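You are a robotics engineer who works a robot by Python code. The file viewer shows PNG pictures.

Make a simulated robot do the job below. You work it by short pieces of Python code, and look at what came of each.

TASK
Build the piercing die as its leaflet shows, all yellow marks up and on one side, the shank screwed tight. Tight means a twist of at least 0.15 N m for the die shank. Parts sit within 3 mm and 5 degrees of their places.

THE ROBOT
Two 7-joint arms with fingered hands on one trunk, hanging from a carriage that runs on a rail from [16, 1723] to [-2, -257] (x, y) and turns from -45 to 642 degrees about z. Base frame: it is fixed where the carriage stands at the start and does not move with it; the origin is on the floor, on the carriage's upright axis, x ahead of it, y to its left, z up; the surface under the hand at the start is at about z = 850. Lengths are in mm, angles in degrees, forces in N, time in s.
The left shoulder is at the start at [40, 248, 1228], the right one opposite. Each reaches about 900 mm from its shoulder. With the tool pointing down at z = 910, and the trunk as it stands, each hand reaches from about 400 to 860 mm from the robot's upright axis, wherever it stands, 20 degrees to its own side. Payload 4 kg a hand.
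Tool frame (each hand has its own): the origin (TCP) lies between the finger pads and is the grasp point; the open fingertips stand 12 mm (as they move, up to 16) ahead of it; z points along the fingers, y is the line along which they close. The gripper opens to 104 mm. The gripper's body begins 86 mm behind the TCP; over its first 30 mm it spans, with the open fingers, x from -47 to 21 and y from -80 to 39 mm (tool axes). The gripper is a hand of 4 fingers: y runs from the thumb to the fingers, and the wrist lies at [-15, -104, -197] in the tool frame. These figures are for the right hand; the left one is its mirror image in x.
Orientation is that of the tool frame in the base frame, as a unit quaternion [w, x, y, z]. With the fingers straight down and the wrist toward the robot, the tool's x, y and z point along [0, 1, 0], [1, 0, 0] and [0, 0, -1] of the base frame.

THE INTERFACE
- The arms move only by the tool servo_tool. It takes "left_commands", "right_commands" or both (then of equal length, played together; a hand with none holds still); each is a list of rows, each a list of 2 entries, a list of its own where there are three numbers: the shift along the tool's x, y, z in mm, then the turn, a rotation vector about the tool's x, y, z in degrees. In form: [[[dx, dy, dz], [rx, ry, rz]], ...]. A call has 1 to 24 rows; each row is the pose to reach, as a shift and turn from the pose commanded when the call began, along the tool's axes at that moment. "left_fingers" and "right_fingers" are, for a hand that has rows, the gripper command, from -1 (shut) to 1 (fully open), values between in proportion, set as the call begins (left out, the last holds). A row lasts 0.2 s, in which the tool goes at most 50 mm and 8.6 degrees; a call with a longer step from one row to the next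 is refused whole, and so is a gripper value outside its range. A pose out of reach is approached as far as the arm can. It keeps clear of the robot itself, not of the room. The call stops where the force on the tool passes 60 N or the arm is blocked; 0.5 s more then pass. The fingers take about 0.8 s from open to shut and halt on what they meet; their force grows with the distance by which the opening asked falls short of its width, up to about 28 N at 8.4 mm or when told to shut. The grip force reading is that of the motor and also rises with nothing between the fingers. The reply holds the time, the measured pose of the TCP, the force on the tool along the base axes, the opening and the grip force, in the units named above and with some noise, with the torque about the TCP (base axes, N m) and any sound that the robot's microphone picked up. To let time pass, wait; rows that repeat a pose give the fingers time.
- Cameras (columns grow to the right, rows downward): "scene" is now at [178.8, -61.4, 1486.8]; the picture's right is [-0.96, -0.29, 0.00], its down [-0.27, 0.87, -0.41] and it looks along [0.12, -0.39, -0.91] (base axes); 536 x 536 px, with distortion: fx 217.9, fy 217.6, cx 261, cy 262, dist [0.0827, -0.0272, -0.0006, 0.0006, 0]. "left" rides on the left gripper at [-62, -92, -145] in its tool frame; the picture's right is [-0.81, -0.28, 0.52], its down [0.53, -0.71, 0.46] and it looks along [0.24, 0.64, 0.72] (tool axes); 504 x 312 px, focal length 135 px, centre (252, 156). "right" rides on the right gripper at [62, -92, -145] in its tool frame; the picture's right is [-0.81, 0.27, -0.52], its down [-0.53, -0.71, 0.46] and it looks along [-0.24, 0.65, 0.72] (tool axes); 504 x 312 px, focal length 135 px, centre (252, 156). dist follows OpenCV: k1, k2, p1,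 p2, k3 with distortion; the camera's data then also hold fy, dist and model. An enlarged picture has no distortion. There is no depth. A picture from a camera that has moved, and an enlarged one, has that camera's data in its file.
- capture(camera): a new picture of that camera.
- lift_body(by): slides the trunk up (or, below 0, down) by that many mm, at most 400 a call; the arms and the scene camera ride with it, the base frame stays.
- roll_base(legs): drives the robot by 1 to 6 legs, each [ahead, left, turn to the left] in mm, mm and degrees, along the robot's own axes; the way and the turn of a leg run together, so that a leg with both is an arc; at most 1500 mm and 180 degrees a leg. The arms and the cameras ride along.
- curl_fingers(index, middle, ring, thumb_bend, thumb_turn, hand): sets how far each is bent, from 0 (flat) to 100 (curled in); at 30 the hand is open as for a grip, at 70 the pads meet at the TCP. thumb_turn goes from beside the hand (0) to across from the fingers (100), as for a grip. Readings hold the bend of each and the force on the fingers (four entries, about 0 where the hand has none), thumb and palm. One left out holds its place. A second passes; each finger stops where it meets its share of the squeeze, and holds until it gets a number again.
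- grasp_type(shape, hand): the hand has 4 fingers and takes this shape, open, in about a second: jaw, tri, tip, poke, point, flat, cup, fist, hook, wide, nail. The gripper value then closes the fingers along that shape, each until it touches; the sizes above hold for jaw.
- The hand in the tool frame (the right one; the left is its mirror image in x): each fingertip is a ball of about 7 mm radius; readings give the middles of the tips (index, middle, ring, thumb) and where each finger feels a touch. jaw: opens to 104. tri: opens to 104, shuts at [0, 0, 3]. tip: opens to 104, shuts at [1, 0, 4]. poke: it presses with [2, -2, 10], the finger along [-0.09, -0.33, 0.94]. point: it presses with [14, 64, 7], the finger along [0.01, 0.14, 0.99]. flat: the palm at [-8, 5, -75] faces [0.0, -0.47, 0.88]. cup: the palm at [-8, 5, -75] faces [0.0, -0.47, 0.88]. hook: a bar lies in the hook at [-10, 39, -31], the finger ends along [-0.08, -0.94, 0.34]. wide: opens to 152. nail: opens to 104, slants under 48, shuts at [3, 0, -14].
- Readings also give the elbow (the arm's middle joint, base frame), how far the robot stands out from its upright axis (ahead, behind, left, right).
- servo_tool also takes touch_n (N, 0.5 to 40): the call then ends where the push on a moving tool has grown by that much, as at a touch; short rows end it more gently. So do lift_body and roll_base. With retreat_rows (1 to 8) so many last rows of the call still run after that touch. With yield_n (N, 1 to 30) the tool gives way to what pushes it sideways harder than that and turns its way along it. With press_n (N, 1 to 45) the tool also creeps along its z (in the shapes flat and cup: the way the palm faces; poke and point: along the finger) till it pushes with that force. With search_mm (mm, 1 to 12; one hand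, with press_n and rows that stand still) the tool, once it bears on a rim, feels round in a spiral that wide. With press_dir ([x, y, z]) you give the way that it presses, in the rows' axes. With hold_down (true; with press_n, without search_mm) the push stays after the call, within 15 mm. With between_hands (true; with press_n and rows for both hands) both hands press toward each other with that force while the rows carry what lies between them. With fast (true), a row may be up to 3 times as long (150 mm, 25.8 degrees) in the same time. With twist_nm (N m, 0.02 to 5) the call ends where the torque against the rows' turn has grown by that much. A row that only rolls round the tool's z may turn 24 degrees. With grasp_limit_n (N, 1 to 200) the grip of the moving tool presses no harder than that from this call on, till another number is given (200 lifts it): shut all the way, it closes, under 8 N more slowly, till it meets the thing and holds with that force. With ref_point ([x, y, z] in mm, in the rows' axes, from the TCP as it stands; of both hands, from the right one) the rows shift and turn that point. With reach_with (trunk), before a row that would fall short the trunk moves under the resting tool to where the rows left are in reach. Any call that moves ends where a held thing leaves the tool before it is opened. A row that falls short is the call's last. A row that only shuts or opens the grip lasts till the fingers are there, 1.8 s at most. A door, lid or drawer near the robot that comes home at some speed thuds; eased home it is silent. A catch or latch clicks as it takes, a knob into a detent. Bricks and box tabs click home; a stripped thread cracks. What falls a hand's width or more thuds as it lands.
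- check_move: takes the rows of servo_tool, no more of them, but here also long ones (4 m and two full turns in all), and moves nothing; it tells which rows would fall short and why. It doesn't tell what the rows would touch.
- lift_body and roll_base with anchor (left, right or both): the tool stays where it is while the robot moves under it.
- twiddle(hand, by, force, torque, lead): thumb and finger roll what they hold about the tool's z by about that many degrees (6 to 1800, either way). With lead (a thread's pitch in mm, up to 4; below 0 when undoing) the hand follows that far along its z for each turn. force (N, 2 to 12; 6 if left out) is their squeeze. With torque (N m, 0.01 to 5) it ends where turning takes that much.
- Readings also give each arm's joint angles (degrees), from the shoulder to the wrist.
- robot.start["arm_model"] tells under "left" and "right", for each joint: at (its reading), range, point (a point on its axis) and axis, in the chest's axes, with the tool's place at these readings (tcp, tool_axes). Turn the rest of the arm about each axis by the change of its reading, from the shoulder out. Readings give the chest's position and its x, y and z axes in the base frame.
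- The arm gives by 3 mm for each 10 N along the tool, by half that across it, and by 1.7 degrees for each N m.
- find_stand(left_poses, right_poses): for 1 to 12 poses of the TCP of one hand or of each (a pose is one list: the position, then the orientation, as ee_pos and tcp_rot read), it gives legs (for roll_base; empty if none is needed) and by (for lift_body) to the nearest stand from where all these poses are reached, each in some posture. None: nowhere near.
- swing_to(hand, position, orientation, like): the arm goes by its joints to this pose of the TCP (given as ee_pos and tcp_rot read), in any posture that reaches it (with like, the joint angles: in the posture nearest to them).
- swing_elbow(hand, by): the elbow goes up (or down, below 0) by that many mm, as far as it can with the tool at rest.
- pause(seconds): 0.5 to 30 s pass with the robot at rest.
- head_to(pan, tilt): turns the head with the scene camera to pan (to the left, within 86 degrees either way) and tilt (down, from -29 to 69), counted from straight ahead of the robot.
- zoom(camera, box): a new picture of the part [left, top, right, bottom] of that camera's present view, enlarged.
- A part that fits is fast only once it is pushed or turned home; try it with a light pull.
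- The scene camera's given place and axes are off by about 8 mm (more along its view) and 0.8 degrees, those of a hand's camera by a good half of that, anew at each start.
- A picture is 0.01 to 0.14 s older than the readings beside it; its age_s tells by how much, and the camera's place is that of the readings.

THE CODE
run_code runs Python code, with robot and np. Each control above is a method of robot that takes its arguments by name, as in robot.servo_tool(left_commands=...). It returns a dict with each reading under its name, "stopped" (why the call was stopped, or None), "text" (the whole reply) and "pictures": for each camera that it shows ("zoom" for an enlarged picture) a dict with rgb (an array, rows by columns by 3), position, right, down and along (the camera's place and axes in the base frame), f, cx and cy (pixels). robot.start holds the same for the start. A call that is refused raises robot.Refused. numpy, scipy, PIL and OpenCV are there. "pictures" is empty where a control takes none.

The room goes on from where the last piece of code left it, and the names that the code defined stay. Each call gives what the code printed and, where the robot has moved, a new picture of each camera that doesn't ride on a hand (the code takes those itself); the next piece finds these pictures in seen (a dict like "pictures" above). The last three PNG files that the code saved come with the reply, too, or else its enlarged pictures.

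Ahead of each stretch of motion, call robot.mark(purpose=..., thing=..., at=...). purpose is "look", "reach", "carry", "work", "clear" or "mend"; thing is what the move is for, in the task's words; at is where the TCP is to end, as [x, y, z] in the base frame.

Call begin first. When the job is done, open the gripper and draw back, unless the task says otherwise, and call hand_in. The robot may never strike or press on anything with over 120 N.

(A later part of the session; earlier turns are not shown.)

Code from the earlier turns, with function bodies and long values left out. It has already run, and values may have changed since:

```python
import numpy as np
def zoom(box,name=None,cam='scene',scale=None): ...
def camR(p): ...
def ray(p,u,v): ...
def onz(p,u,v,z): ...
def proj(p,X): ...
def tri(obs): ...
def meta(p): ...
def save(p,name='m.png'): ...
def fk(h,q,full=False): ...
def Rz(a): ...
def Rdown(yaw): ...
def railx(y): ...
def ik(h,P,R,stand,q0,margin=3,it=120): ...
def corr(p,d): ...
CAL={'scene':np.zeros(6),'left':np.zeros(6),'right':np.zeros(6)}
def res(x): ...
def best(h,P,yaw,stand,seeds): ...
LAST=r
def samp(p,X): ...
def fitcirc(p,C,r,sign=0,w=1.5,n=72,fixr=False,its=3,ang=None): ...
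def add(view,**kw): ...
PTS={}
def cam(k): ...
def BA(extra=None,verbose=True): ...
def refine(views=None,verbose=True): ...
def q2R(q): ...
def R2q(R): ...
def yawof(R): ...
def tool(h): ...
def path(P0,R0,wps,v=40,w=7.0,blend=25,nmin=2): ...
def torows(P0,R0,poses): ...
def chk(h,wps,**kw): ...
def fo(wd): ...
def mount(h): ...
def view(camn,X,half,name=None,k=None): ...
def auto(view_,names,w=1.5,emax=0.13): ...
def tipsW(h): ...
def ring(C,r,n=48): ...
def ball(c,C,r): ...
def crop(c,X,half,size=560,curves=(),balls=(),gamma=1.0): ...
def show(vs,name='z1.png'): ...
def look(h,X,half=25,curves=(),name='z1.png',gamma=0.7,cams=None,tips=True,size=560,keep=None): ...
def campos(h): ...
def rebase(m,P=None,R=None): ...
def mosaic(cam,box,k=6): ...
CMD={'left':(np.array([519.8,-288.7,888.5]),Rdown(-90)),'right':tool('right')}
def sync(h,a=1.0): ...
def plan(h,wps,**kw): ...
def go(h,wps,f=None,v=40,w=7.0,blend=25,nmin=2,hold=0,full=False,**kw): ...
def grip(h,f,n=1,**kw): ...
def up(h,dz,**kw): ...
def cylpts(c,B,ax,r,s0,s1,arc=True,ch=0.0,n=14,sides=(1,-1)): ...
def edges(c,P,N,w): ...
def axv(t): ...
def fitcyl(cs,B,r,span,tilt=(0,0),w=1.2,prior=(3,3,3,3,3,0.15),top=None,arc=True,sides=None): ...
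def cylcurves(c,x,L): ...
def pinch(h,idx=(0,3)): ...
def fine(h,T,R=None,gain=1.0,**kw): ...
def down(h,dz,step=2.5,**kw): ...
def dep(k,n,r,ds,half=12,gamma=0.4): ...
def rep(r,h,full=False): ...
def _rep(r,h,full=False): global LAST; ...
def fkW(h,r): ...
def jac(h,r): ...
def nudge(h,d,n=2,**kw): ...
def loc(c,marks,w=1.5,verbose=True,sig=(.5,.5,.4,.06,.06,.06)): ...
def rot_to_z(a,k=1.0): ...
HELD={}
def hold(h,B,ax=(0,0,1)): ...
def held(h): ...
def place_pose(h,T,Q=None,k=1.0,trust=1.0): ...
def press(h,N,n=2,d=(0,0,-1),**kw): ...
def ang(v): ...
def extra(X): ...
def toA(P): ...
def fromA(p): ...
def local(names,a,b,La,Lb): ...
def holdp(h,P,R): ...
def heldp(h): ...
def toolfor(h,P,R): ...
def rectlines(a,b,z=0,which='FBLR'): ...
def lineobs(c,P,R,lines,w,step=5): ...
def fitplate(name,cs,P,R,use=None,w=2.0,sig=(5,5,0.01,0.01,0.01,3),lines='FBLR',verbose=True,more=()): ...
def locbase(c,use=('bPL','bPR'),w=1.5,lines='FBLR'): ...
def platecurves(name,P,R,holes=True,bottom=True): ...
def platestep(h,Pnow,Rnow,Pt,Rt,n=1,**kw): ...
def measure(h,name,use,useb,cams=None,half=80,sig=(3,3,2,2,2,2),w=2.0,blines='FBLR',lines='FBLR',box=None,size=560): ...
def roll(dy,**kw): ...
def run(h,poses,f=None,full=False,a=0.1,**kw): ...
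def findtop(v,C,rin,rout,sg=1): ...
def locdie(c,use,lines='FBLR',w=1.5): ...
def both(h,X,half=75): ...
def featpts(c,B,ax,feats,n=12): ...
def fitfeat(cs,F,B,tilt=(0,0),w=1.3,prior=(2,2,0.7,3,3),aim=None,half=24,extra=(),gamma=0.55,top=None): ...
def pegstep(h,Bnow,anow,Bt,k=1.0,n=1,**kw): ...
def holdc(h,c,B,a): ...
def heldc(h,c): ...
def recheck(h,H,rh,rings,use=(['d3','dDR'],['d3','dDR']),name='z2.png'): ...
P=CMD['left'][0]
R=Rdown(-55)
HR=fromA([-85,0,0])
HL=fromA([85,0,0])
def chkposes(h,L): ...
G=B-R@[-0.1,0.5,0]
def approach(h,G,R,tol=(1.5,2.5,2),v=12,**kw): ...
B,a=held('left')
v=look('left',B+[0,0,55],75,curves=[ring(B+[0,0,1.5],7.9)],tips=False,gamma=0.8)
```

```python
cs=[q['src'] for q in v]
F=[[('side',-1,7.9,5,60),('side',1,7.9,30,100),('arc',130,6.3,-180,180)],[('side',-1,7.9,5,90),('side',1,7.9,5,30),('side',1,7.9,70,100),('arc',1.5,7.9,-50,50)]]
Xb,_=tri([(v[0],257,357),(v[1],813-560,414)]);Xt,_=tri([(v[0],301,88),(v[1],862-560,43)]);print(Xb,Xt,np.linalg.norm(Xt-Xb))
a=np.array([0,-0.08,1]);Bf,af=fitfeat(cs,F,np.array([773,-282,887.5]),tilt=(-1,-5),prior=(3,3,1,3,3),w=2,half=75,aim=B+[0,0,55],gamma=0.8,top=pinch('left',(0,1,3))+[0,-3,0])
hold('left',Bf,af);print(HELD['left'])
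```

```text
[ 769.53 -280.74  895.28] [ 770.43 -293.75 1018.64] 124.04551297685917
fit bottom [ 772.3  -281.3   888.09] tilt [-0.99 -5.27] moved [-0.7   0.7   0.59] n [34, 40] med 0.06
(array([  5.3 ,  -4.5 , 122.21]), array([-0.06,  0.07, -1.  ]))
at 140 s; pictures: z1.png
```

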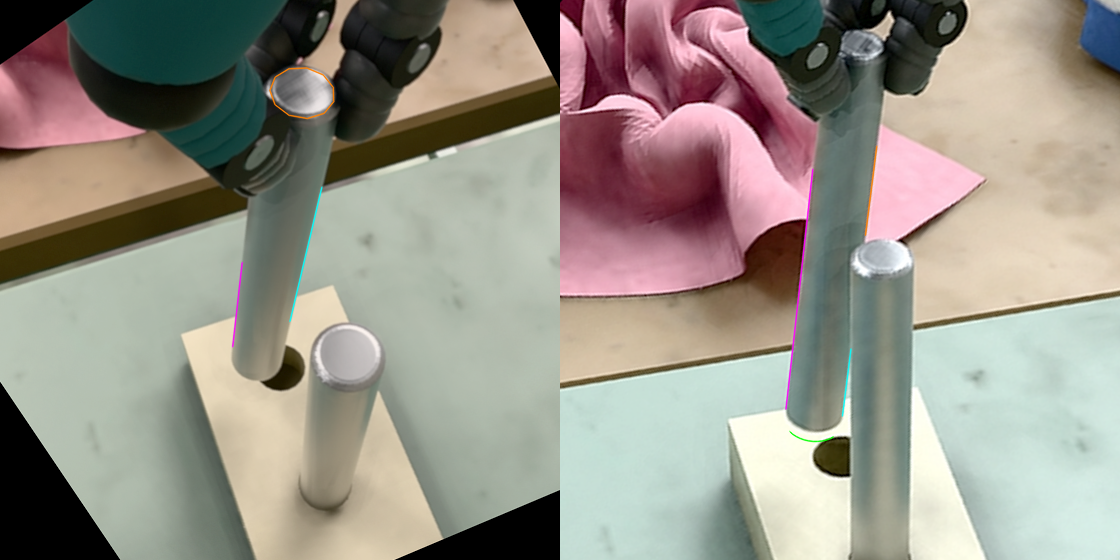

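```python
def upright(h,yaw,k=1.0):
    R=Rdown(yaw);return rot_to_z(R@HELD[h][1],k)@R
H=HR;P=CMD['left'][0];R=upright('left',-132);T=H-R@HELD['left'][0]
wps=[([752,-238,1020],Rdown(-60)),([600,-200,1036],upright('left',-85)),(T+[20,0,36],R),(T+[0,0,30],None),(T+[0,0,9],None)]
chk('left',wps)
go('left',wps,v=36,w=6,blend=14,full=True,a=0.2,grasp_limit_n=16)
B,a=held('left');print(B-H,a)
def both2(h,X,half,hbox=None,use=(['bPR'],['bPR']),sh=110):
    cs=[corr(mosaic(h,hbox or ([215,110,380,260] if h=='left' else [124,110,289,260]),k=6),CAL[h]),corr(view('scene',X,sh),CAL['scene'])]
    return cs
cs=both2('left',H+[20,0,30],60)
show([crop(c,H+[0,0,55],80,curves=[ring(H,8.15),ring(B+[0,0,1.5],7.9),ring(B+a*130,6.3)],gamma=0.7) for c in cs])
```

```text
every row is in reach
left fingertips at the last pose, as now bent (base frame): [[202.0, -170.0, 1005.0], [224.0, -176.0, 1006.0], [245.0, -180.0, 1070.0], [223.0, -160.0, 1005.0]]
t144.0 left [ 217.5 -166.6 1008.2] yaw -131.9 tilt [-5.24 -0.56] F [0.4, 0.4, -1.9] T [0.01, 0.0, 0.03] w 6.1 g 15.5 ff [15.9, 6.5, 0.1, 0.1, 11.6, 0.0] | stop: None
   > left_touch: [[-6.7, 13.1, 3.8], [3.8, 5.9, 2.6], -, [-2.0, -1.4, 2.1]]
   tips [[-8.6, 16.3, 5.6], [9.2, 2.3, 2.2], [24.7, -3.8, -65.4], [-1.1, -6.5, 1.8]] q [57.6, 46.0, -65.1, 136.5, 79.7, -65.2, -1.9] chest [0.7, 44.3, 1230.0]
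   err [-0.67  0.88 -0.24]
[-0.57  0.38  8.76] [-0.  0.  1.]
at 144 s; pictures: scene, z1.png
```

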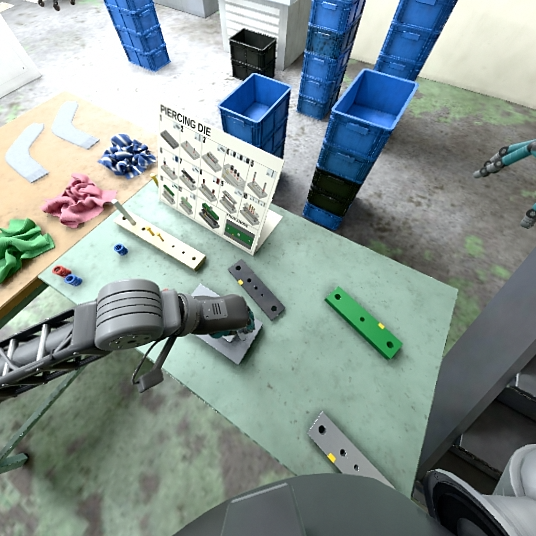

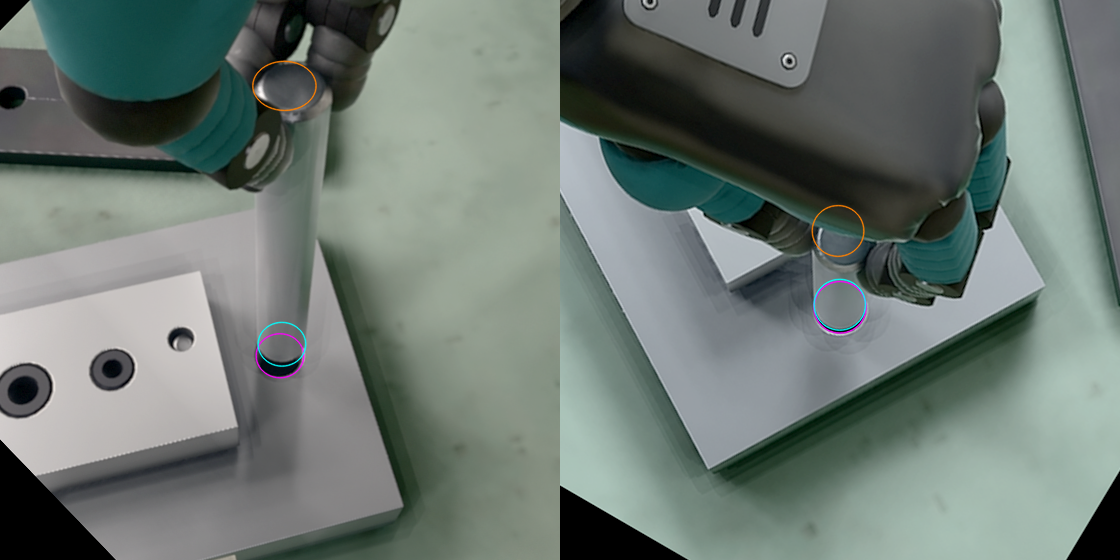

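```python
cs=[locbase(c,use=[],lines='FBR') for c in cs]
F=[[('side',-1,7.9,8,55),('side',1,7.9,8,95),('arc',130,6.3,-60,250),('arc',1.5,7.9,-50,50)],[('side',-1,7.9,8,90),('arc',1.5,7.9,-70,70),('arc',130,6.3,-80,30)]]
Bf,af=fitfeat(cs,F,B+[0,0,1],tilt=(-0.9,0.4),prior=(2,2,1.5,2,2),w=1.5,half=22,aim=H+[0,0,10],gamma=0.7,extra=[ring(H,8.15)]);print(Bf-H)
```

```text
base [ 298.84 -169.47  876.59] A [ 0.04 -0.25 -0.52] yaw 0.13 tilt [ 0.02 -0.01] used [] holeres 0.00 edges [67] med 0.08
base [ 298.92 -169.15  876.67] A [ 0.11  0.07 -0.44] yaw 0.03 tilt [ 0.01 -0.01] used [] holeres 0.00 edges [78] med 0.05
fit bottom [ 213.12 -169.11  886.13] tilt [-0.87  0.88] moved [-0.12 -1.12 -0.74] n [45, 24] med 0.16
[-0.69 -0.73  9.02]
at 144 s; pictures: z1.png
```

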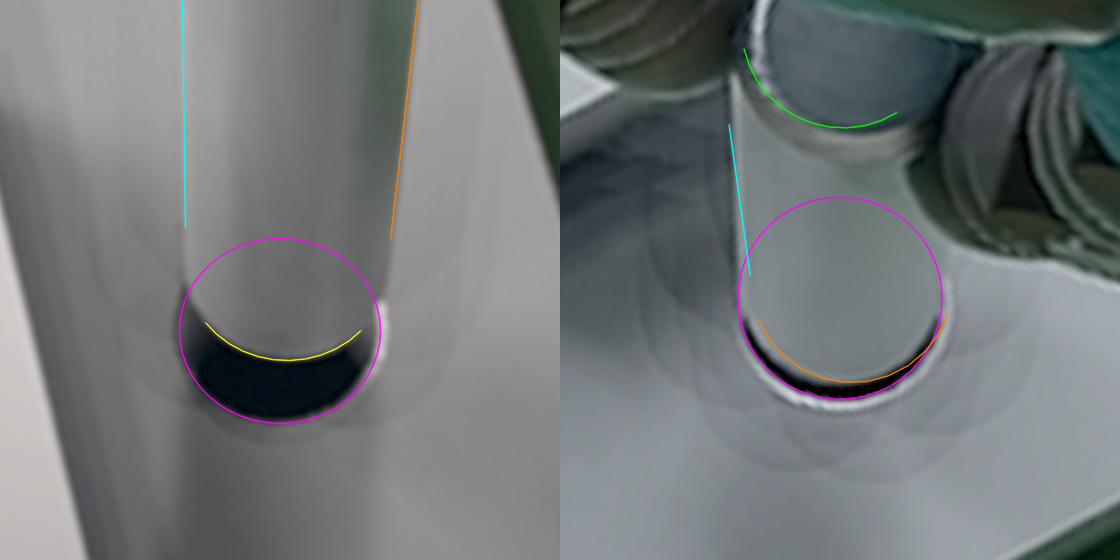

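```python
Bf=H+[-0.3,0.1,10];af=axv([-1,0.1]);holdc('left',cs[0],Bf,af)
pegstep('left',Bf,af,H+[0,0,1.5],k=1.0,full=True)
cs=[locbase(c,use=[],lines='FBR') for c in both2('left',H+[20,0,30],60)]
B,a=heldc('left',cs[0]);print(B-H)
show([crop(c,H+[0,0,8],22,curves=[ring(H,8.15),ring(B+a*1.5,7.9)],gamma=0.7) for c in cs])
```

```text
t144.8 left [ 220.3 -167.3  998.6] yaw -131.7 tilt [-5.92 -0.43] F [0.6, 0.0, -2.2] T [0.03, -0.02, -0.02] w 5.1 g 16.3 ff [14.7, 5.8, 0.1, 0.0, 11.5, 0.0] | stop: None
   > left_touch: [[-7.6, 12.0, 3.6], [4.1, 6.0, 3.2], -, [-0.7, -2.0, 1.9]]
   tips [[-9.3, 15.2, 5.4], [8.7, 2.9, 2.7], [24.7, -3.8, -65.4], [-0.9, -7.4, 2.5]] q [56.3, 46.6, -65.6, 135.6, 79.7, -64.0, -3.5] chest [0.7, 44.3, 1230.0]
   err [-0.15  0.32 -1.21]
base [ 298.52 -169.09  876.77] A [-0.28  0.13 -0.34] yaw 0.17 tilt [ 0.03 -0.  ] used [] holeres 0.00 edges [69] med 0.09
base [ 298.89 -169.22  876.58] A [ 0.09  0.01 -0.53] yaw 0.03 tilt [ 0.01 -0.01] used [] holeres 0.00 edges [78] med 0.04
[ 1.37 -0.62  0.26]
at 145 s; pictures: scene, z1.png
```

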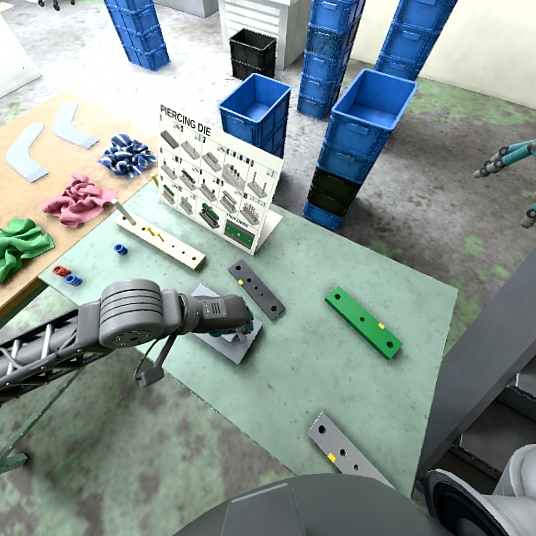

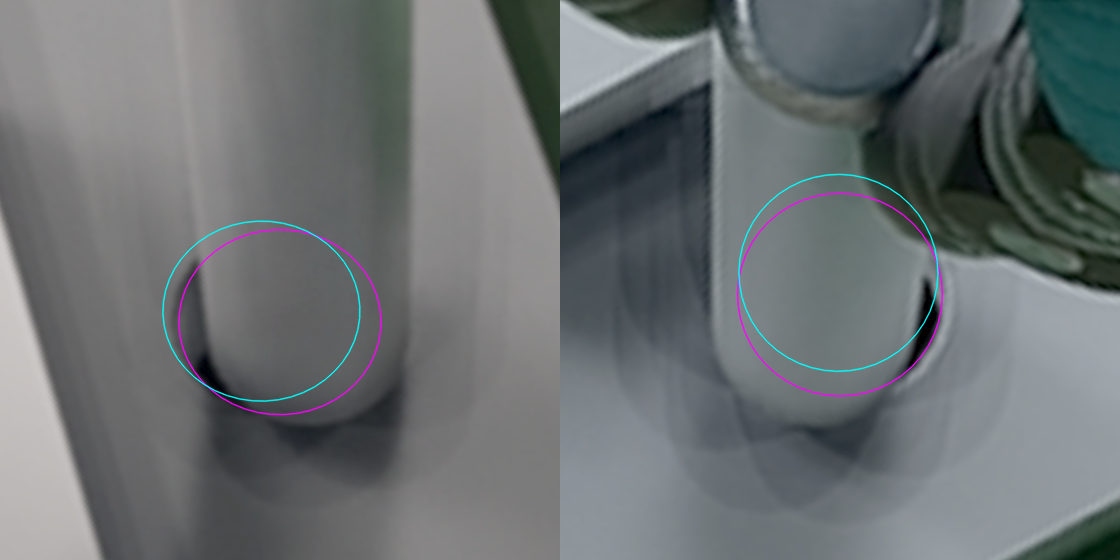

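```python
FP=[[('side',-1,7.9,4,55),('side',1,7.9,4,95),('arc',130,6.3,-60,250),('arc',1.5,7.9,-50,50)],[('side',-1,7.9,4,90),('arc',1.5,7.9,-70,70),('arc',130,6.3,-80,30)]]
Bf,af=fitfeat(cs,FP,H+[-1.5,3.6,1.0],tilt=(1.2,-1.8),prior=(1,1,1,1,1),w=1.0,half=22,aim=H+[0,0,10],gamma=0.7,extra=[ring(H,8.15)]);print(Bf-H)
holdc('left',cs[0],Bf,af)
pegstep('left',Bf,af,H+[0,0,2.0],k=0.7,n=2,full=True)
cs=[locbase(c,use=[],lines='FBR') for c in both2('left',H+[20,0,30],60)]
B,a=heldc('left',cs[0]);print(B-H)
show([crop(c,H+[0,0,8],22,curves=[ring(H,8.15),ring(B+a*1.5,7.9)],gamma=0.7) for c in cs],'z2.png')
```

```text
fit bottom [ 212.41 -165.15  878.99] tilt [ 0.88 -1.42] moved [ 0.1  -0.37  0.88] n [39, 32] med 0.10
[-1.4   3.23  1.88]
t145.5 left [ 220.5 -167.2  999.1] yaw -131.9 tilt [-5.62 -0.91] F [0.0, 0.1, -2.0] T [-0.01, -0.03, -0.01] w 5.1 g 16.3 ff [14.7, 5.8, 0.1, 0.0, 11.4, 0.1] | stop: None
   > left_touch: [[-7.5, 12.0, 4.6], [5.6, 4.7, 3.4], -, [-1.5, -1.5, 0.7]]
   tips [[-9.3, 15.2, 5.4], [8.7, 2.9, 2.7], [24.7, -3.8, -65.4], [-0.9, -7.4, 2.5]] q [56.2, 46.8, -65.5, 136.0, 79.1, -63.8, -3.5] chest [0.8, 44.4, 1229.9]
   err [-0.06  1.58 -0.93]
base [ 298.33 -169.16  876.81] A [-0.47  0.06 -0.3 ] yaw 0.10 tilt [0.04 0.  ] used [] holeres 0.00 edges [69] med 0.08
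base [ 298.96 -169.24  876.4 ] A [ 0.16 -0.02 -0.71] yaw 0.02 tilt [ 0.   -0.01] used [] holeres 0.00 edges [81] med 0.04
[-0.38  2.27  2.27]
at 146 s; pictures: scene, z1.png, z2.png
```

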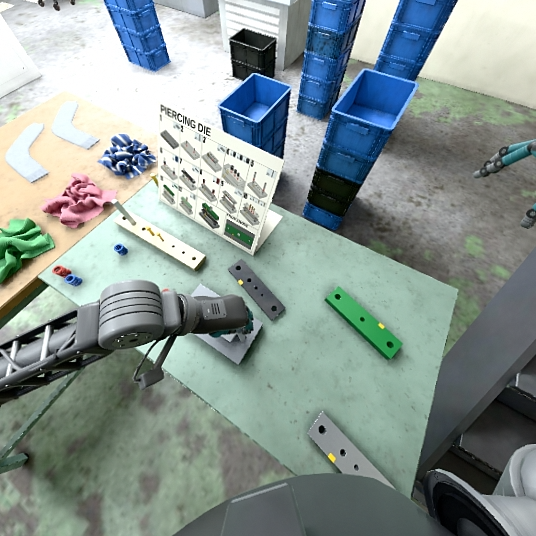

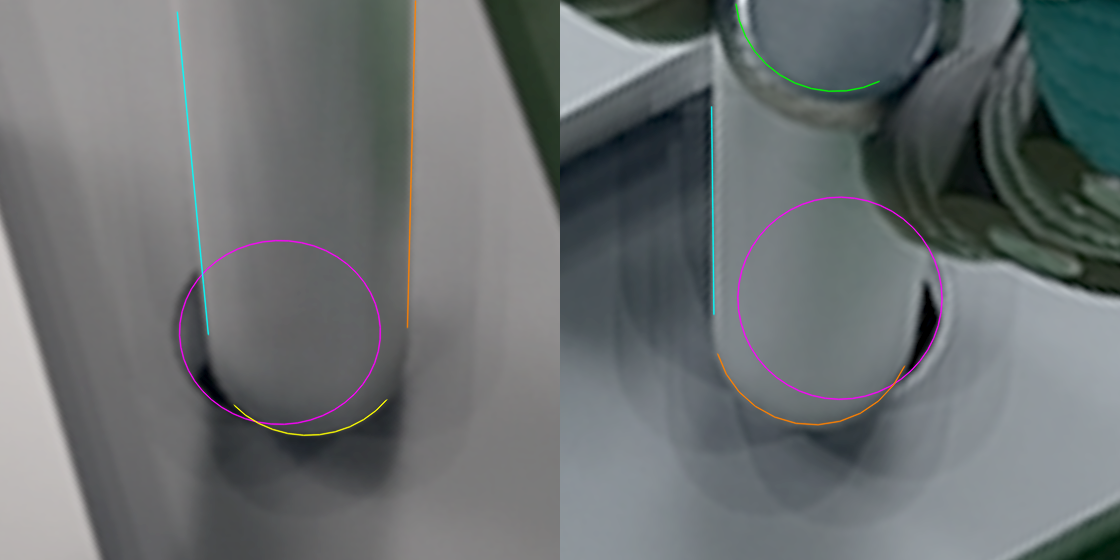

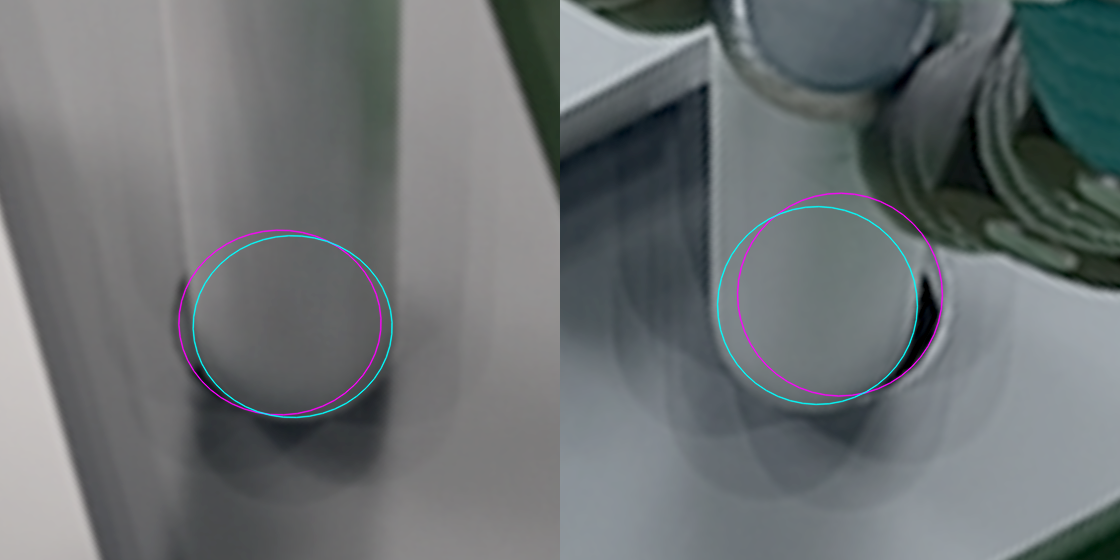

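```python
nudge('left',[0.35,-2.1,-0.8],n=1)
cs=[locbase(c,use=[],lines='FBR') for c in both2('left',H+[20,0,30],60)]
B,a=heldc('left',cs[0]);print(B-H)
show([crop(c,H+[0,0,8],22,curves=[ring(H,8.15),ring(B+a*1.5,7.9)],gamma=0.7) for c in cs],'z2.png')
```

```text
t146.3 left [ 221.  -170.5  997.4] yaw -131.9 tilt [-5.41 -0.99] F [-0.3, 0.0, -1.4] T [-0.01, -0.01, -0.02] w 3.8 g 16.3 ff [12.6, 2.9, 0.0, 0.0, 10.7, 0.0] | stop: None
   err [ 0.09  0.38 -1.83]
base [ 299.13 -169.58  877.04] A [ 0.33 -0.35 -0.07] yaw 0.10 tilt [0.01 0.  ] used [] holeres 0.00 edges [67] med 0.08
base [ 298.87 -169.18  876.71] A [ 0.06  0.05 -0.4 ] yaw 0.04 tilt [ 0.01 -0.01] used [] holeres 0.00 edges [75] med 0.05
[-0.23 -0.79  0.35]
at 146 s; pictures: scene, z2.png
```

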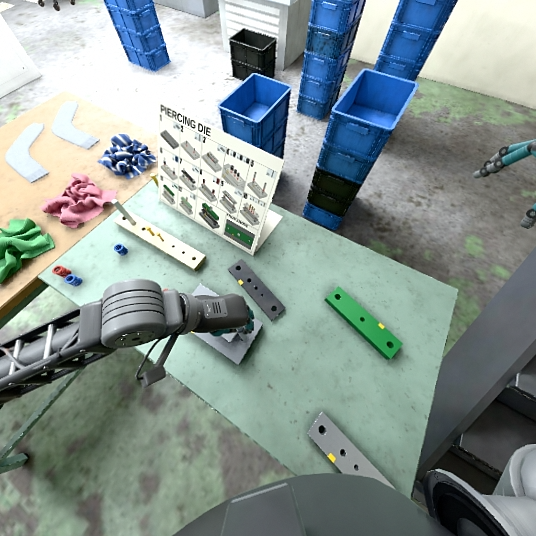

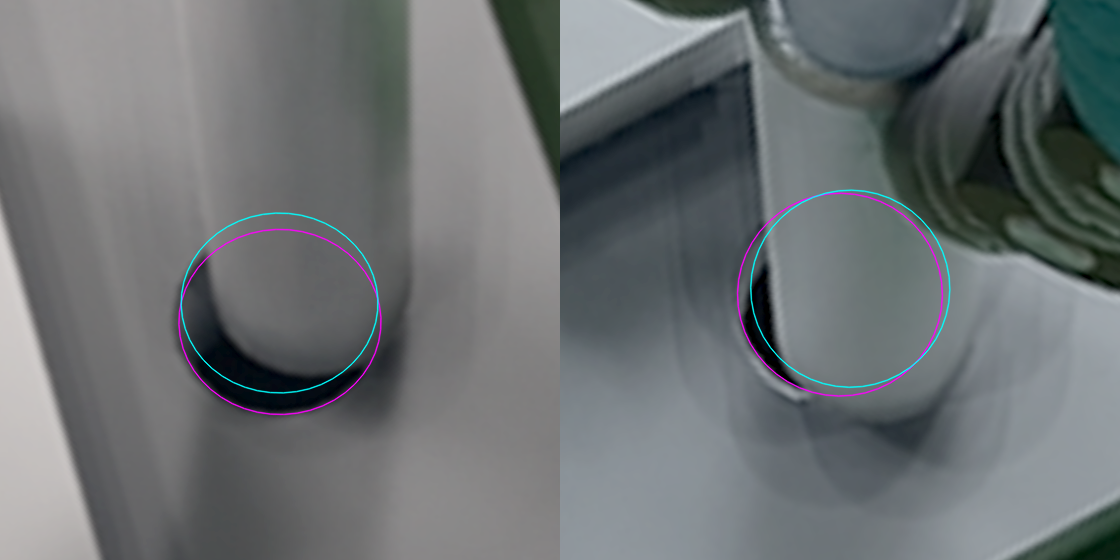

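```python
Bf,af=fitfeat(cs,FP,H+[-3.0,-1.5,0.8],tilt=(1.2,0.3),prior=(1,1,1,1,1),w=1.0,half=22,aim=H+[0,0,10],gamma=0.7,extra=[ring(H,8.15)]);print(Bf-H)
holdc('left',cs[0],Bf,af)
d=H-Bf;d[2]=0.6
nudge('left',d*[0.95,0.95,1],n=1,full=True)
cs=[locbase(c,use=[],lines='FBR') for c in both2('left',H+[20,0,30],60)]
B,a=heldc('left',cs[0]);print(B-H)
show([crop(c,H+[0,0,8],22,curves=[ring(H,8.15),ring(B+a*1.5,7.9)],gamma=0.7) for c in cs],'z2.png')
```

```text
fit bottom [ 210.72 -169.78  877.73] tilt [ 1.44 -0.33] moved [-0.09  0.1  -0.18] n [40, 27] med 0.10
[-3.09 -1.4   0.62]
t147.0 left [ 223.  -169.6  998.4] yaw -131.9 tilt [-5.41 -0.99] F [-0.9, 0.2, -2.4] T [0.0, 0.0, 0.0] w 4.5 g 16.1 ff [15.1, 6.8, 0.0, 0.0, 11.7, 0.0] | stop: None
   > left_touch: [[-7.6, 11.6, 4.4], [4.2, 5.5, 4.9], -, [-0.2, -2.6, 3.3]]
   tips [[-10.6, 14.9, 4.9], [9.9, 4.5, 2.7], [24.7, -3.8, -65.4], [-0.1, -8.0, 1.5]] q [56.1, 46.9, -65.5, 135.6, 79.2, -63.7, -4.1] chest [0.7, 44.3, 1230.0]
   err [-0.84 -0.05 -1.43]
base [ 298.51 -170.13  876.95] A [-0.29 -0.91 -0.16] yaw 0.04 tilt [ 0.02 -0.  ] used [] holeres 0.00 edges [70] med 0.06
base [ 298.88 -169.18  876.21] A [ 0.08  0.04 -0.91] yaw 0.01 tilt [ 0.01 -0.01] used [] holeres 0.00 edges [76] med 0.04
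[-0.47 -0.02  1.68]
at 147 s; pictures: scene, z1.png, z2.png
```

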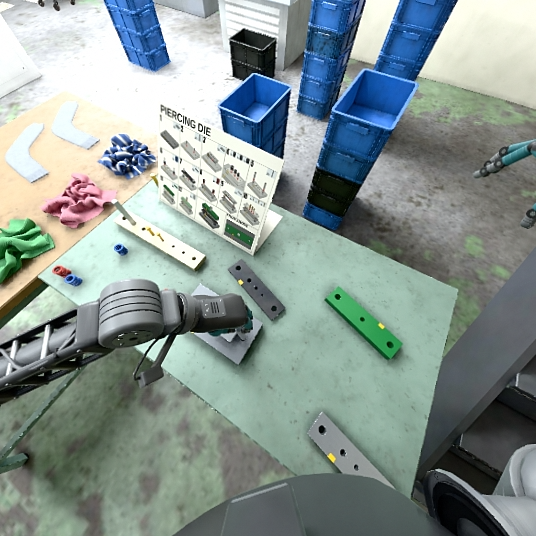

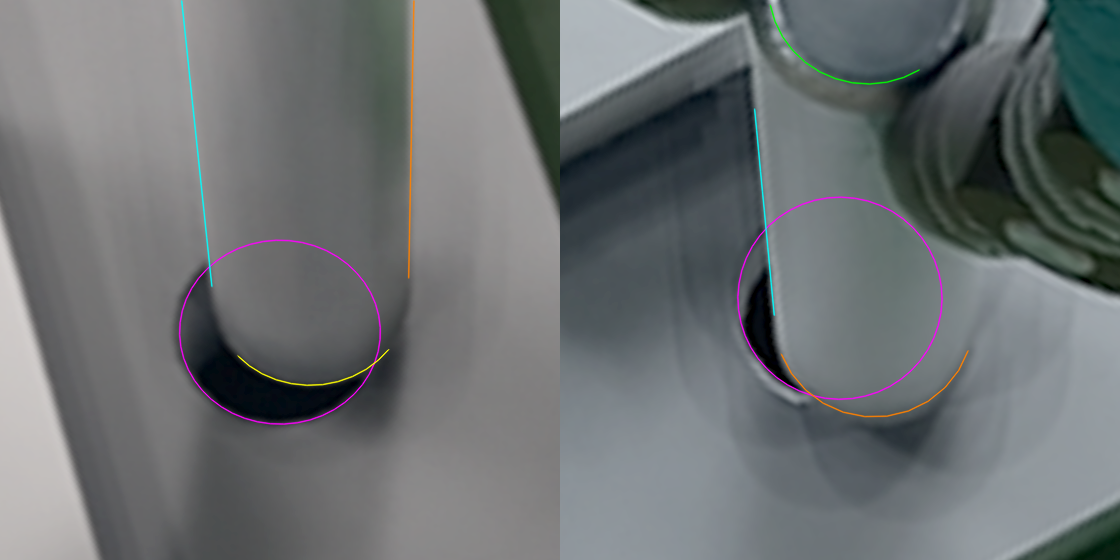

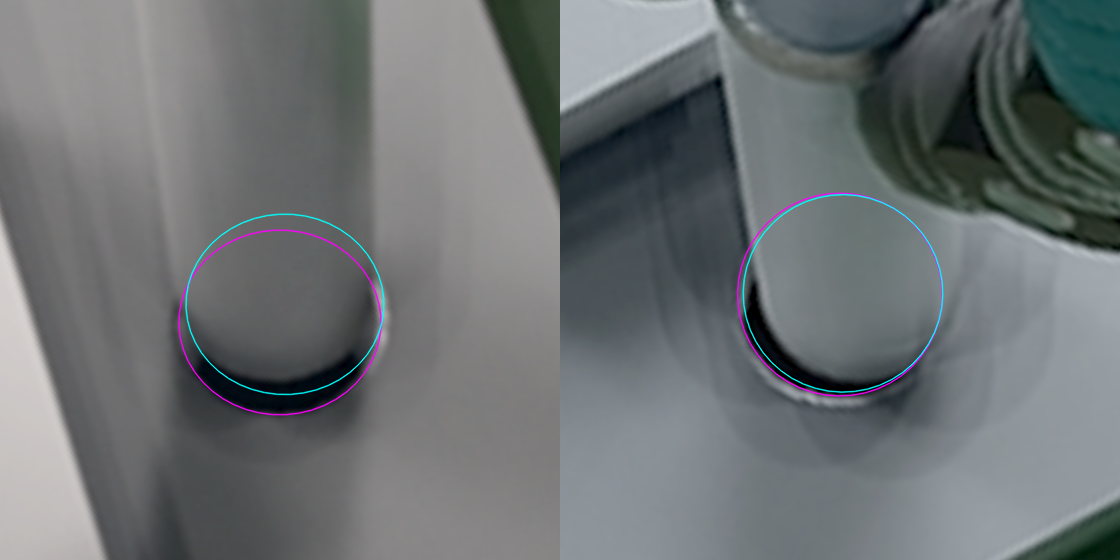

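```python
robot.mark(purpose='work',thing='first guide pillar',at=[221,-169,977])
nudge('left',[-0.4,1.2,-7],n=1,touch_n=4,full=True)
cs=[locbase(c,use=[],lines='FBR') for c in both2('left',H+[20,0,30],60)]
B,a=heldc('left',cs[0]);print(B-H)
show([crop(c,H+[0,0,8],22,curves=[ring(H,8.15)],gamma=0.7) for c in cs],'z2.png')
```

```text
t147.8 left [ 224.5 -168.8  991.2] yaw -131.9 tilt [-5.41 -0.99] F [0.0, -0.3, -2.1] T [0.03, -0.03, 0.03] w 4.5 g 16.4 ff [15.1, 6.7, 0.0, 0.1, 11.7, 0.0] | stop: None
   > left_touch: [[-8.3, 12.1, 3.6], [3.7, 5.1, 3.0], -, [-0.7, -3.1, 2.9]]
   tips [[-10.6, 14.9, 4.9], [9.9, 4.5, 2.7], [24.7, -3.8, -65.4], [-0.1, -8.0, 1.5]] q [56.0, 47.5, -66.8, 135.5, 78.6, -62.4, -4.7] chest [-0.0, 44.6, 1230.9]
   err [ 1.06 -0.45 -1.63]
base [ 299.68 -170.42  876.09] A [ 0.89 -1.19 -1.02] yaw 0.02 tilt [ 0.01 -0.01] used [] holeres 0.00 edges [72] med 0.04
base [ 299.09 -169.25  876.25] A [ 0.29 -0.02 -0.86] yaw 0.02 tilt [ 0.01 -0.01] used [] holeres 0.00 edges [77] med 0.04
[-0.13  1.03 -4.63]
at 148 s; pictures: scene, z2.png
```

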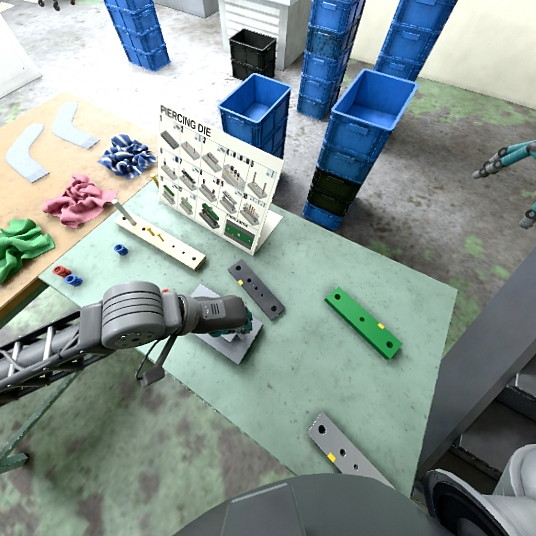

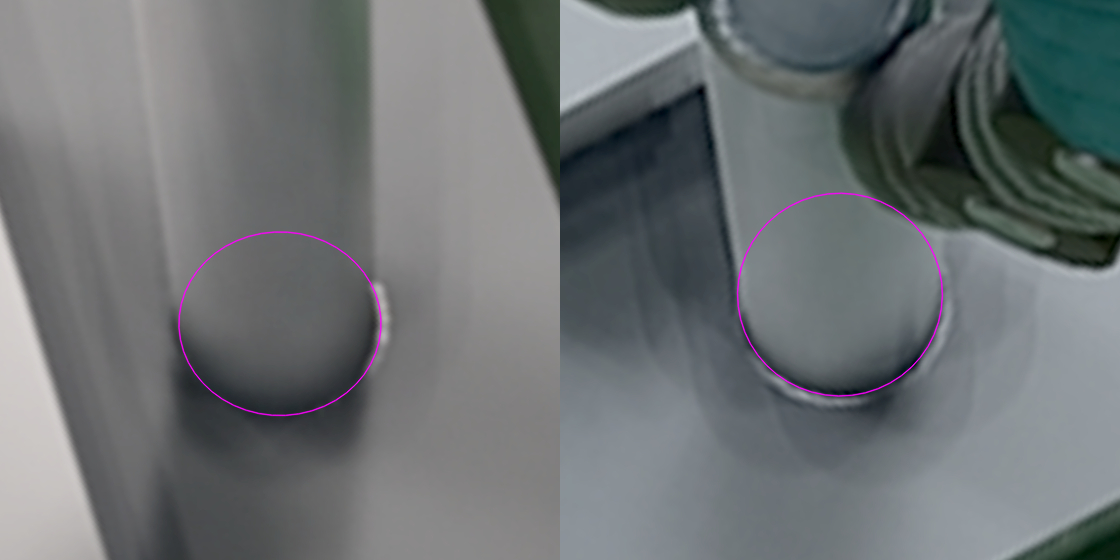

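```python
F2=[[('side',-1,7.9,8,55),('side',1,7.9,8,95),('arc',130,6.3,-60,250)],[('side',-1,7.9,8,90),('arc',130,6.3,-80,30)]]
Bf,af=fitfeat(cs,F2,H+[0,0,-4.6],tilt=(1.5,0.1),prior=(.1,.1,.7,1,1),w=1.2,half=60,aim=H+[0,0,70],gamma=0.7)
d=-af*125;d[2]=0;print(d)
P,R=CMD['left'];d=np.clip(d,-4,4)
run('left',[(P+d*min(1,(i+1)/2)-[0,0,19*(i+1)/6],R) for i in range(6)],touch_n=7,full=True,a=0)
print(held('left')[0]-H)
```

```text
fit bottom [ 213.91 -168.46  871.31] tilt [1.72 0.04] moved [ 0.1  -0.07 -1.2 ] n [30, 22] med 0.10
[-3.75 -0.08  0.  ]
t149.8 left [ 219.5 -168.1  976.6] yaw -131.9 tilt [-5.49 -1.2 ] F [1.0, 0.0, -1.3] T [0.02, 0.0, -0.01] w 4.2 g 15.9 ff [13.3, 3.5, 0.0, 0.0, 11.9, 0.0] | stop: stopped in row 6 (left hand): the force on the tool changed by as much as was asked; the commanded pose now lies on the row's line, as far along as the tool got
   > left_touch: [[-8.1, 11.2, 3.6], [4.5, 5.0, 3.1], -, [-2.4, -2.2, 3.2]]
   > stopped in row 6 (left hand): the force on the tool changed by as much as was asked; the commanded pose now lies on the row's line, as far along as the tool got
   tips [[-10.4, 15.2, 3.8], [8.5, 5.1, 3.3], [24.7, -3.8, -65.4], [-1.2, -7.7, 1.7]] q [54.4, 47.4, -68.1, 135.3, 76.1, -61.3, -4.9] chest [0.1, 44.6, 1230.9]
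   (resync, err [-0.19  0.33  2.77] )
[ -4.76   0.56 -20.16]
at 150 s; pictures: scene, z1.png
```

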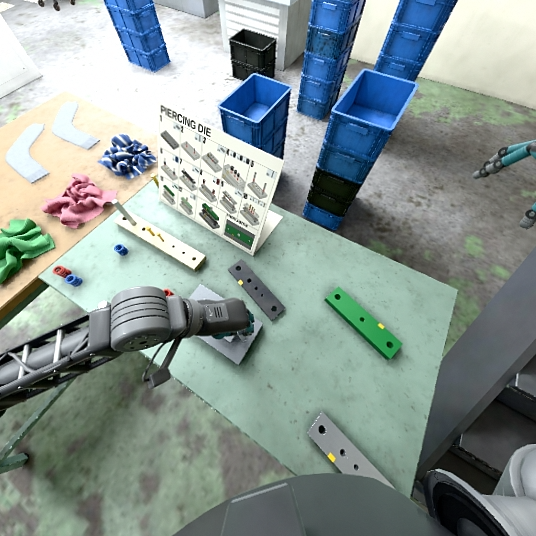

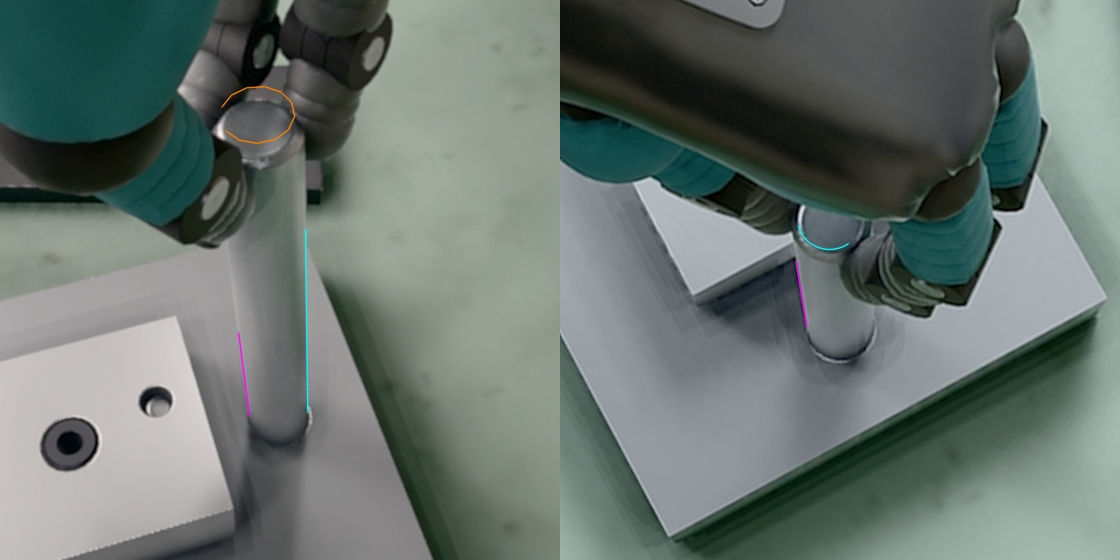

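```python
robot.mark(purpose='clear',thing='first guide pillar',at=[220,-168,1020])
grip('left',fo(42))
P,R0=CMD['left']
B=PTS['pil2']+[0.4,0.2,0];R=Rdown(-60);G=B-R@[-0.1,0.8,0];G[2]=976
robot.mark(purpose='reach',thing='second guide pillar',at=[float(x) for x in G])
go('left',[(P+[0,0,50],None),([480,-215,1030],Rdown(-95)),(G+[0,0,50],R),(G+[0,0,22],None)],v=45,w=7.5,blend=20,full=True,a=0.5)
v=look('left',B,36,curves=[ring(B,6.2)],tips=(0,1,3),gamma=0.8)
for q in v:
    a=fitcirc(q['src'],B,6.6,-1,w=1.8);print(a[0]-B,a[1:])
m=view('scene',HR+[0,0,50],70);c=corr(m,CAL['scene']);show([crop(c,HR+[0,0,50],35,curves=[ring(HR,8.15),ring(HR+[0,0,105],6.3)],gamma=0.7)],'z2.png')
```

```text
t151.1 left [ 219.4 -168.1  976.6] yaw -131.9 tilt [-5.6  -1.16] F [0.5, -0.1, -0.1] T [0.02, 0.01, 0.01] w 42.8 g 0.2 ff [0.1, 0.0, 0.1, 0.0, 0.0, 0.1] | stop: None
   tips [[-8.7, 28.6, 3.7], [8.5, 28.0, 4.3], [25.1, -6.8, -55.9], [-0.3, -29.1, 2.6]] q [54.4, 47.4, -68.1, 135.3, 76.1, -61.2, -5.0] chest [0.1, 44.6, 1231.0]
   err [-0.1  0.   0. ]
t154.4 left [ 728.7 -289.   998.3] yaw -60.3 tilt [0.08 0.14] F [0.2, -0.4, 0.4] T [-0.02, 0.01, -0.01] w 42.8 g 0.0 ff [0.0, 0.0, 0.0, 0.0, 0.1, 0.1] | stop: None
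   tips [[-8.7, 28.6, 3.7], [8.5, 28.0, 4.3], [25.1, -6.8, -55.9], [-0.3, -29.1, 2.6]] q [71.6, 35.8, -60.3, 60.1, 64.5, -61.3, 5.1] chest [-0.5, 45.7, 1231.0]
   err [-0.05 -0.91  0.3 ]
[-0.26 -0.25  0.  ] (np.float64(6.646505097481877), 0.05199602372746792)
[0.27 0.02 0.  ] (np.float64(6.74556825367626), 0.1034987409972814)
at 154 s; pictures: scene, z1.png, z2.png
```

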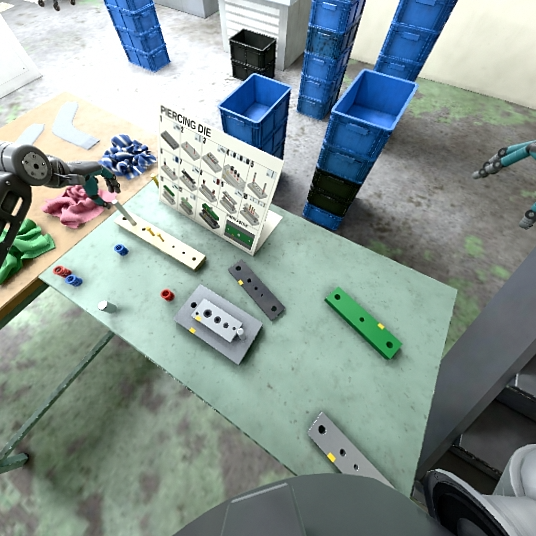

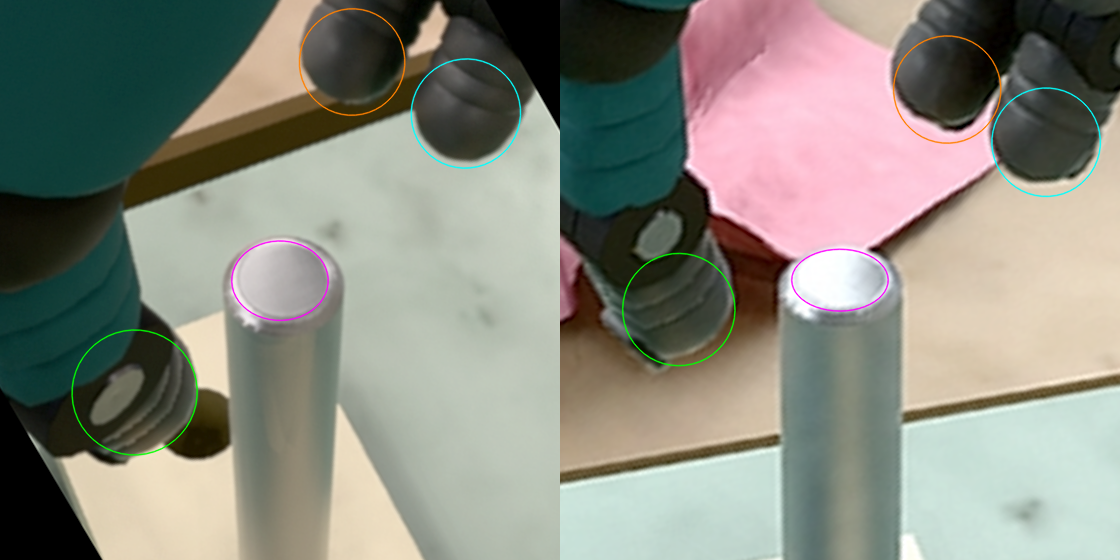

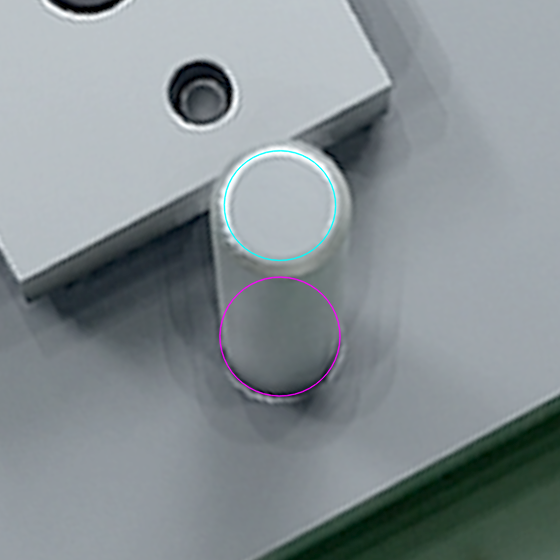

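```python
if approach('left',G,R,tol=(1.2,2.5,2.5),f=fo(34)):
    grip('left',-1,grasp_limit_n=11)
    hold('left',[B[0],B[1],858])
    robot.mark(purpose='carry',thing='second guide pillar',at=[384,-170,976])
    up('left',28,v=11,full=True)
    B2,a=held('left')
    v=look('left',B2+[0,0,55],75,curves=[ring(B2+[0,0,1.5],7.9)],tips=False,gamma=0.8)
```

```text
t156.0 left [ 729.3 -288.3  977.3] yaw -60.3 tilt [0.11 0.03] F [-0.8, 0.4, 0.8] T [-0.01, 0.01, -0.01] w 34.1 g 0.0 ff [0.1, 0.0, 0.0, 0.0, 0.1, 0.1] | stop: None
   err [ 0.55 -0.21  1.3 ]
e [ 0.37  0.46 -1.3 ]
t157.5 left [ 729.3 -288.2  977.3] yaw -60.3 tilt [0.11 0.03] F [0.0, 0.2, 0.0] T [0.0, 0.01, -0.02] w 7.8 g 9.9 ff [4.0, 4.6, 0.1, 0.1, 7.0, 0.1] | stop: None
   > left_touch: [[-4.0, 4.3, 4.7], [6.9, 5.9, 3.8], -, [-0.6, -8.6, 1.6]]
   tips [[-8.4, 7.6, 4.7], [9.0, 9.7, 4.6], [26.0, -6.6, -57.0], [0.2, -13.5, 2.1]] q [69.7, 35.7, -60.3, 59.6, 64.0, -59.2, 4.7] chest [-0.4, 45.7, 1231.0]
   err [ 0.44 -0.07  1.04]
t159.1 left [ 728.8 -288.2 1004.2] yaw -60.3 tilt [0.11 0.03] F [0.1, -0.4, -1.3] T [0.03, 0.02, -0.01] w 6.4 g 11.1 ff [6.0, 7.7, 0.1, 0.0, 10.0, 0.0] | stop: None
   > left_touch: [[-4.7, 3.9, 4.1], [5.9, 5.6, 3.7], -, [0.4, -8.9, 3.0]]
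   tips [[-8.8, 5.8, 3.6], [8.0, 9.5, 4.0], [25.1, -4.8, -65.4], [0.2, -13.5, 2.1]] q [71.8, 35.8, -59.5, 60.4, 64.1, -62.1, 5.0] chest [-0.5, 45.8, 1231.0]
   err [-0.06 -0.07 -0.06]
at 159 s; pictures: scene, z1.png
```

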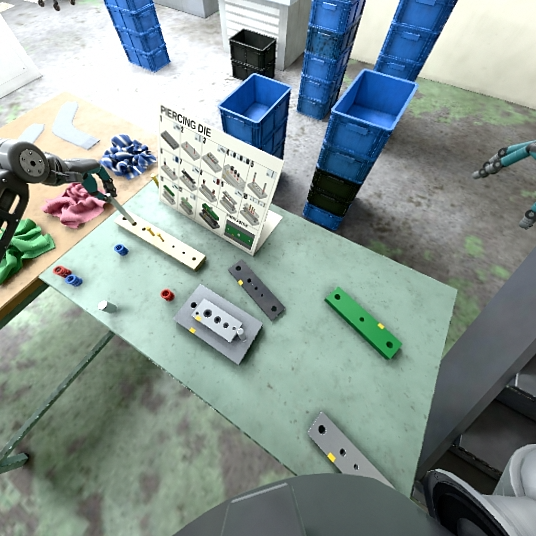

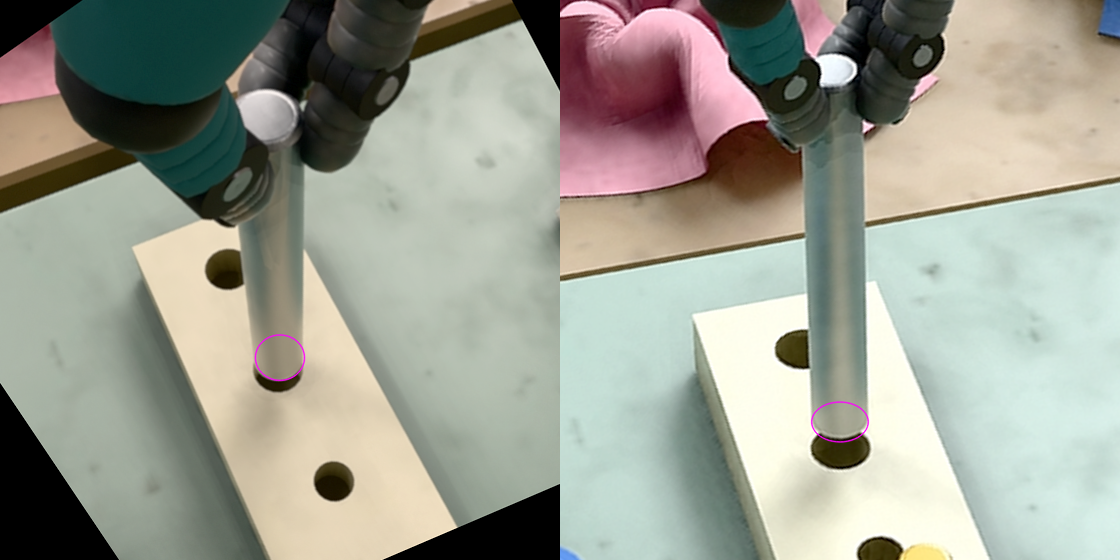

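```python
H=HL;P=CMD['left'][0];R=Rdown(-108);T=H-R@HELD['left'][0]
wps=[([700,-240,1020],Rdown(-66)),([560,-205,1024],Rdown(-90)),(T+[12,-2,28],R),(T+[0,0,24],None),(T+[0,0,8],None)]
go('left',wps,v=36,w=6,blend=14,full=True,a=0.2)
B,a=held('left');print(B-H,a)
cs=both2('left',fromA([30,0,30]),60,hbox=[215,110,400,270],sh=120)
cs=[locbase(c,use=[],lines='FBLR') for c in cs]
show([crop(c,H+[0,0,55],80,curves=[ring(H,8.15),ring(B+[0,0,1.5],7.9),ring(B+a*125,6.3)],gamma=0.7) for c in cs])
show([crop(c,H+[0,0,8],22,curves=[ring(H,8.15),ring(B+a*1.5,7.9)],gamma=0.7) for c in cs],'z2.png')
```

```text
t162.1 left [ 383.1 -171.  1006.3] yaw -107.8 tilt [-0.49 -0.16] F [-1.1, 0.2, -1.7] T [0.0, -0.01, 0.02] w 6.4 g 11.1 ff [5.5, 7.2, 0.1, 0.0, 9.7, 0.1] | stop: None
   > left_touch: [[-4.2, 3.7, 4.0], [5.5, 6.2, 4.0], -, [-0.2, -7.9, 2.7]]
   tips [[-8.8, 5.8, 3.6], [9.2, 9.6, 4.2], [25.3, -4.0, -66.0], [0.2, -13.5, 2.1]] q [57.1, 61.0, -59.7, 128.8, 78.4, -63.0, 0.8] chest [-0.5, 45.7, 1231.3]
   err [-1.52 -1.06  1.89]
[-2.54 -1.39  9.9 ] [0.01 0.   1.  ]
base [ 298.73 -170.05  877.4 ] A [-0.06 -0.83  0.28] yaw 0.00 tilt [ 0.27 -0.04] used [] holeres 0.00 edges [119] med 0.07
base [ 298.98 -169.25  876.38] A [ 0.17 -0.02 -0.73] yaw 0.02 tilt [0.02 0.02] used [] holeres 0.00 edges [111] med 0.04
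at 162 s; pictures: scene, z1.png, z2.png
```

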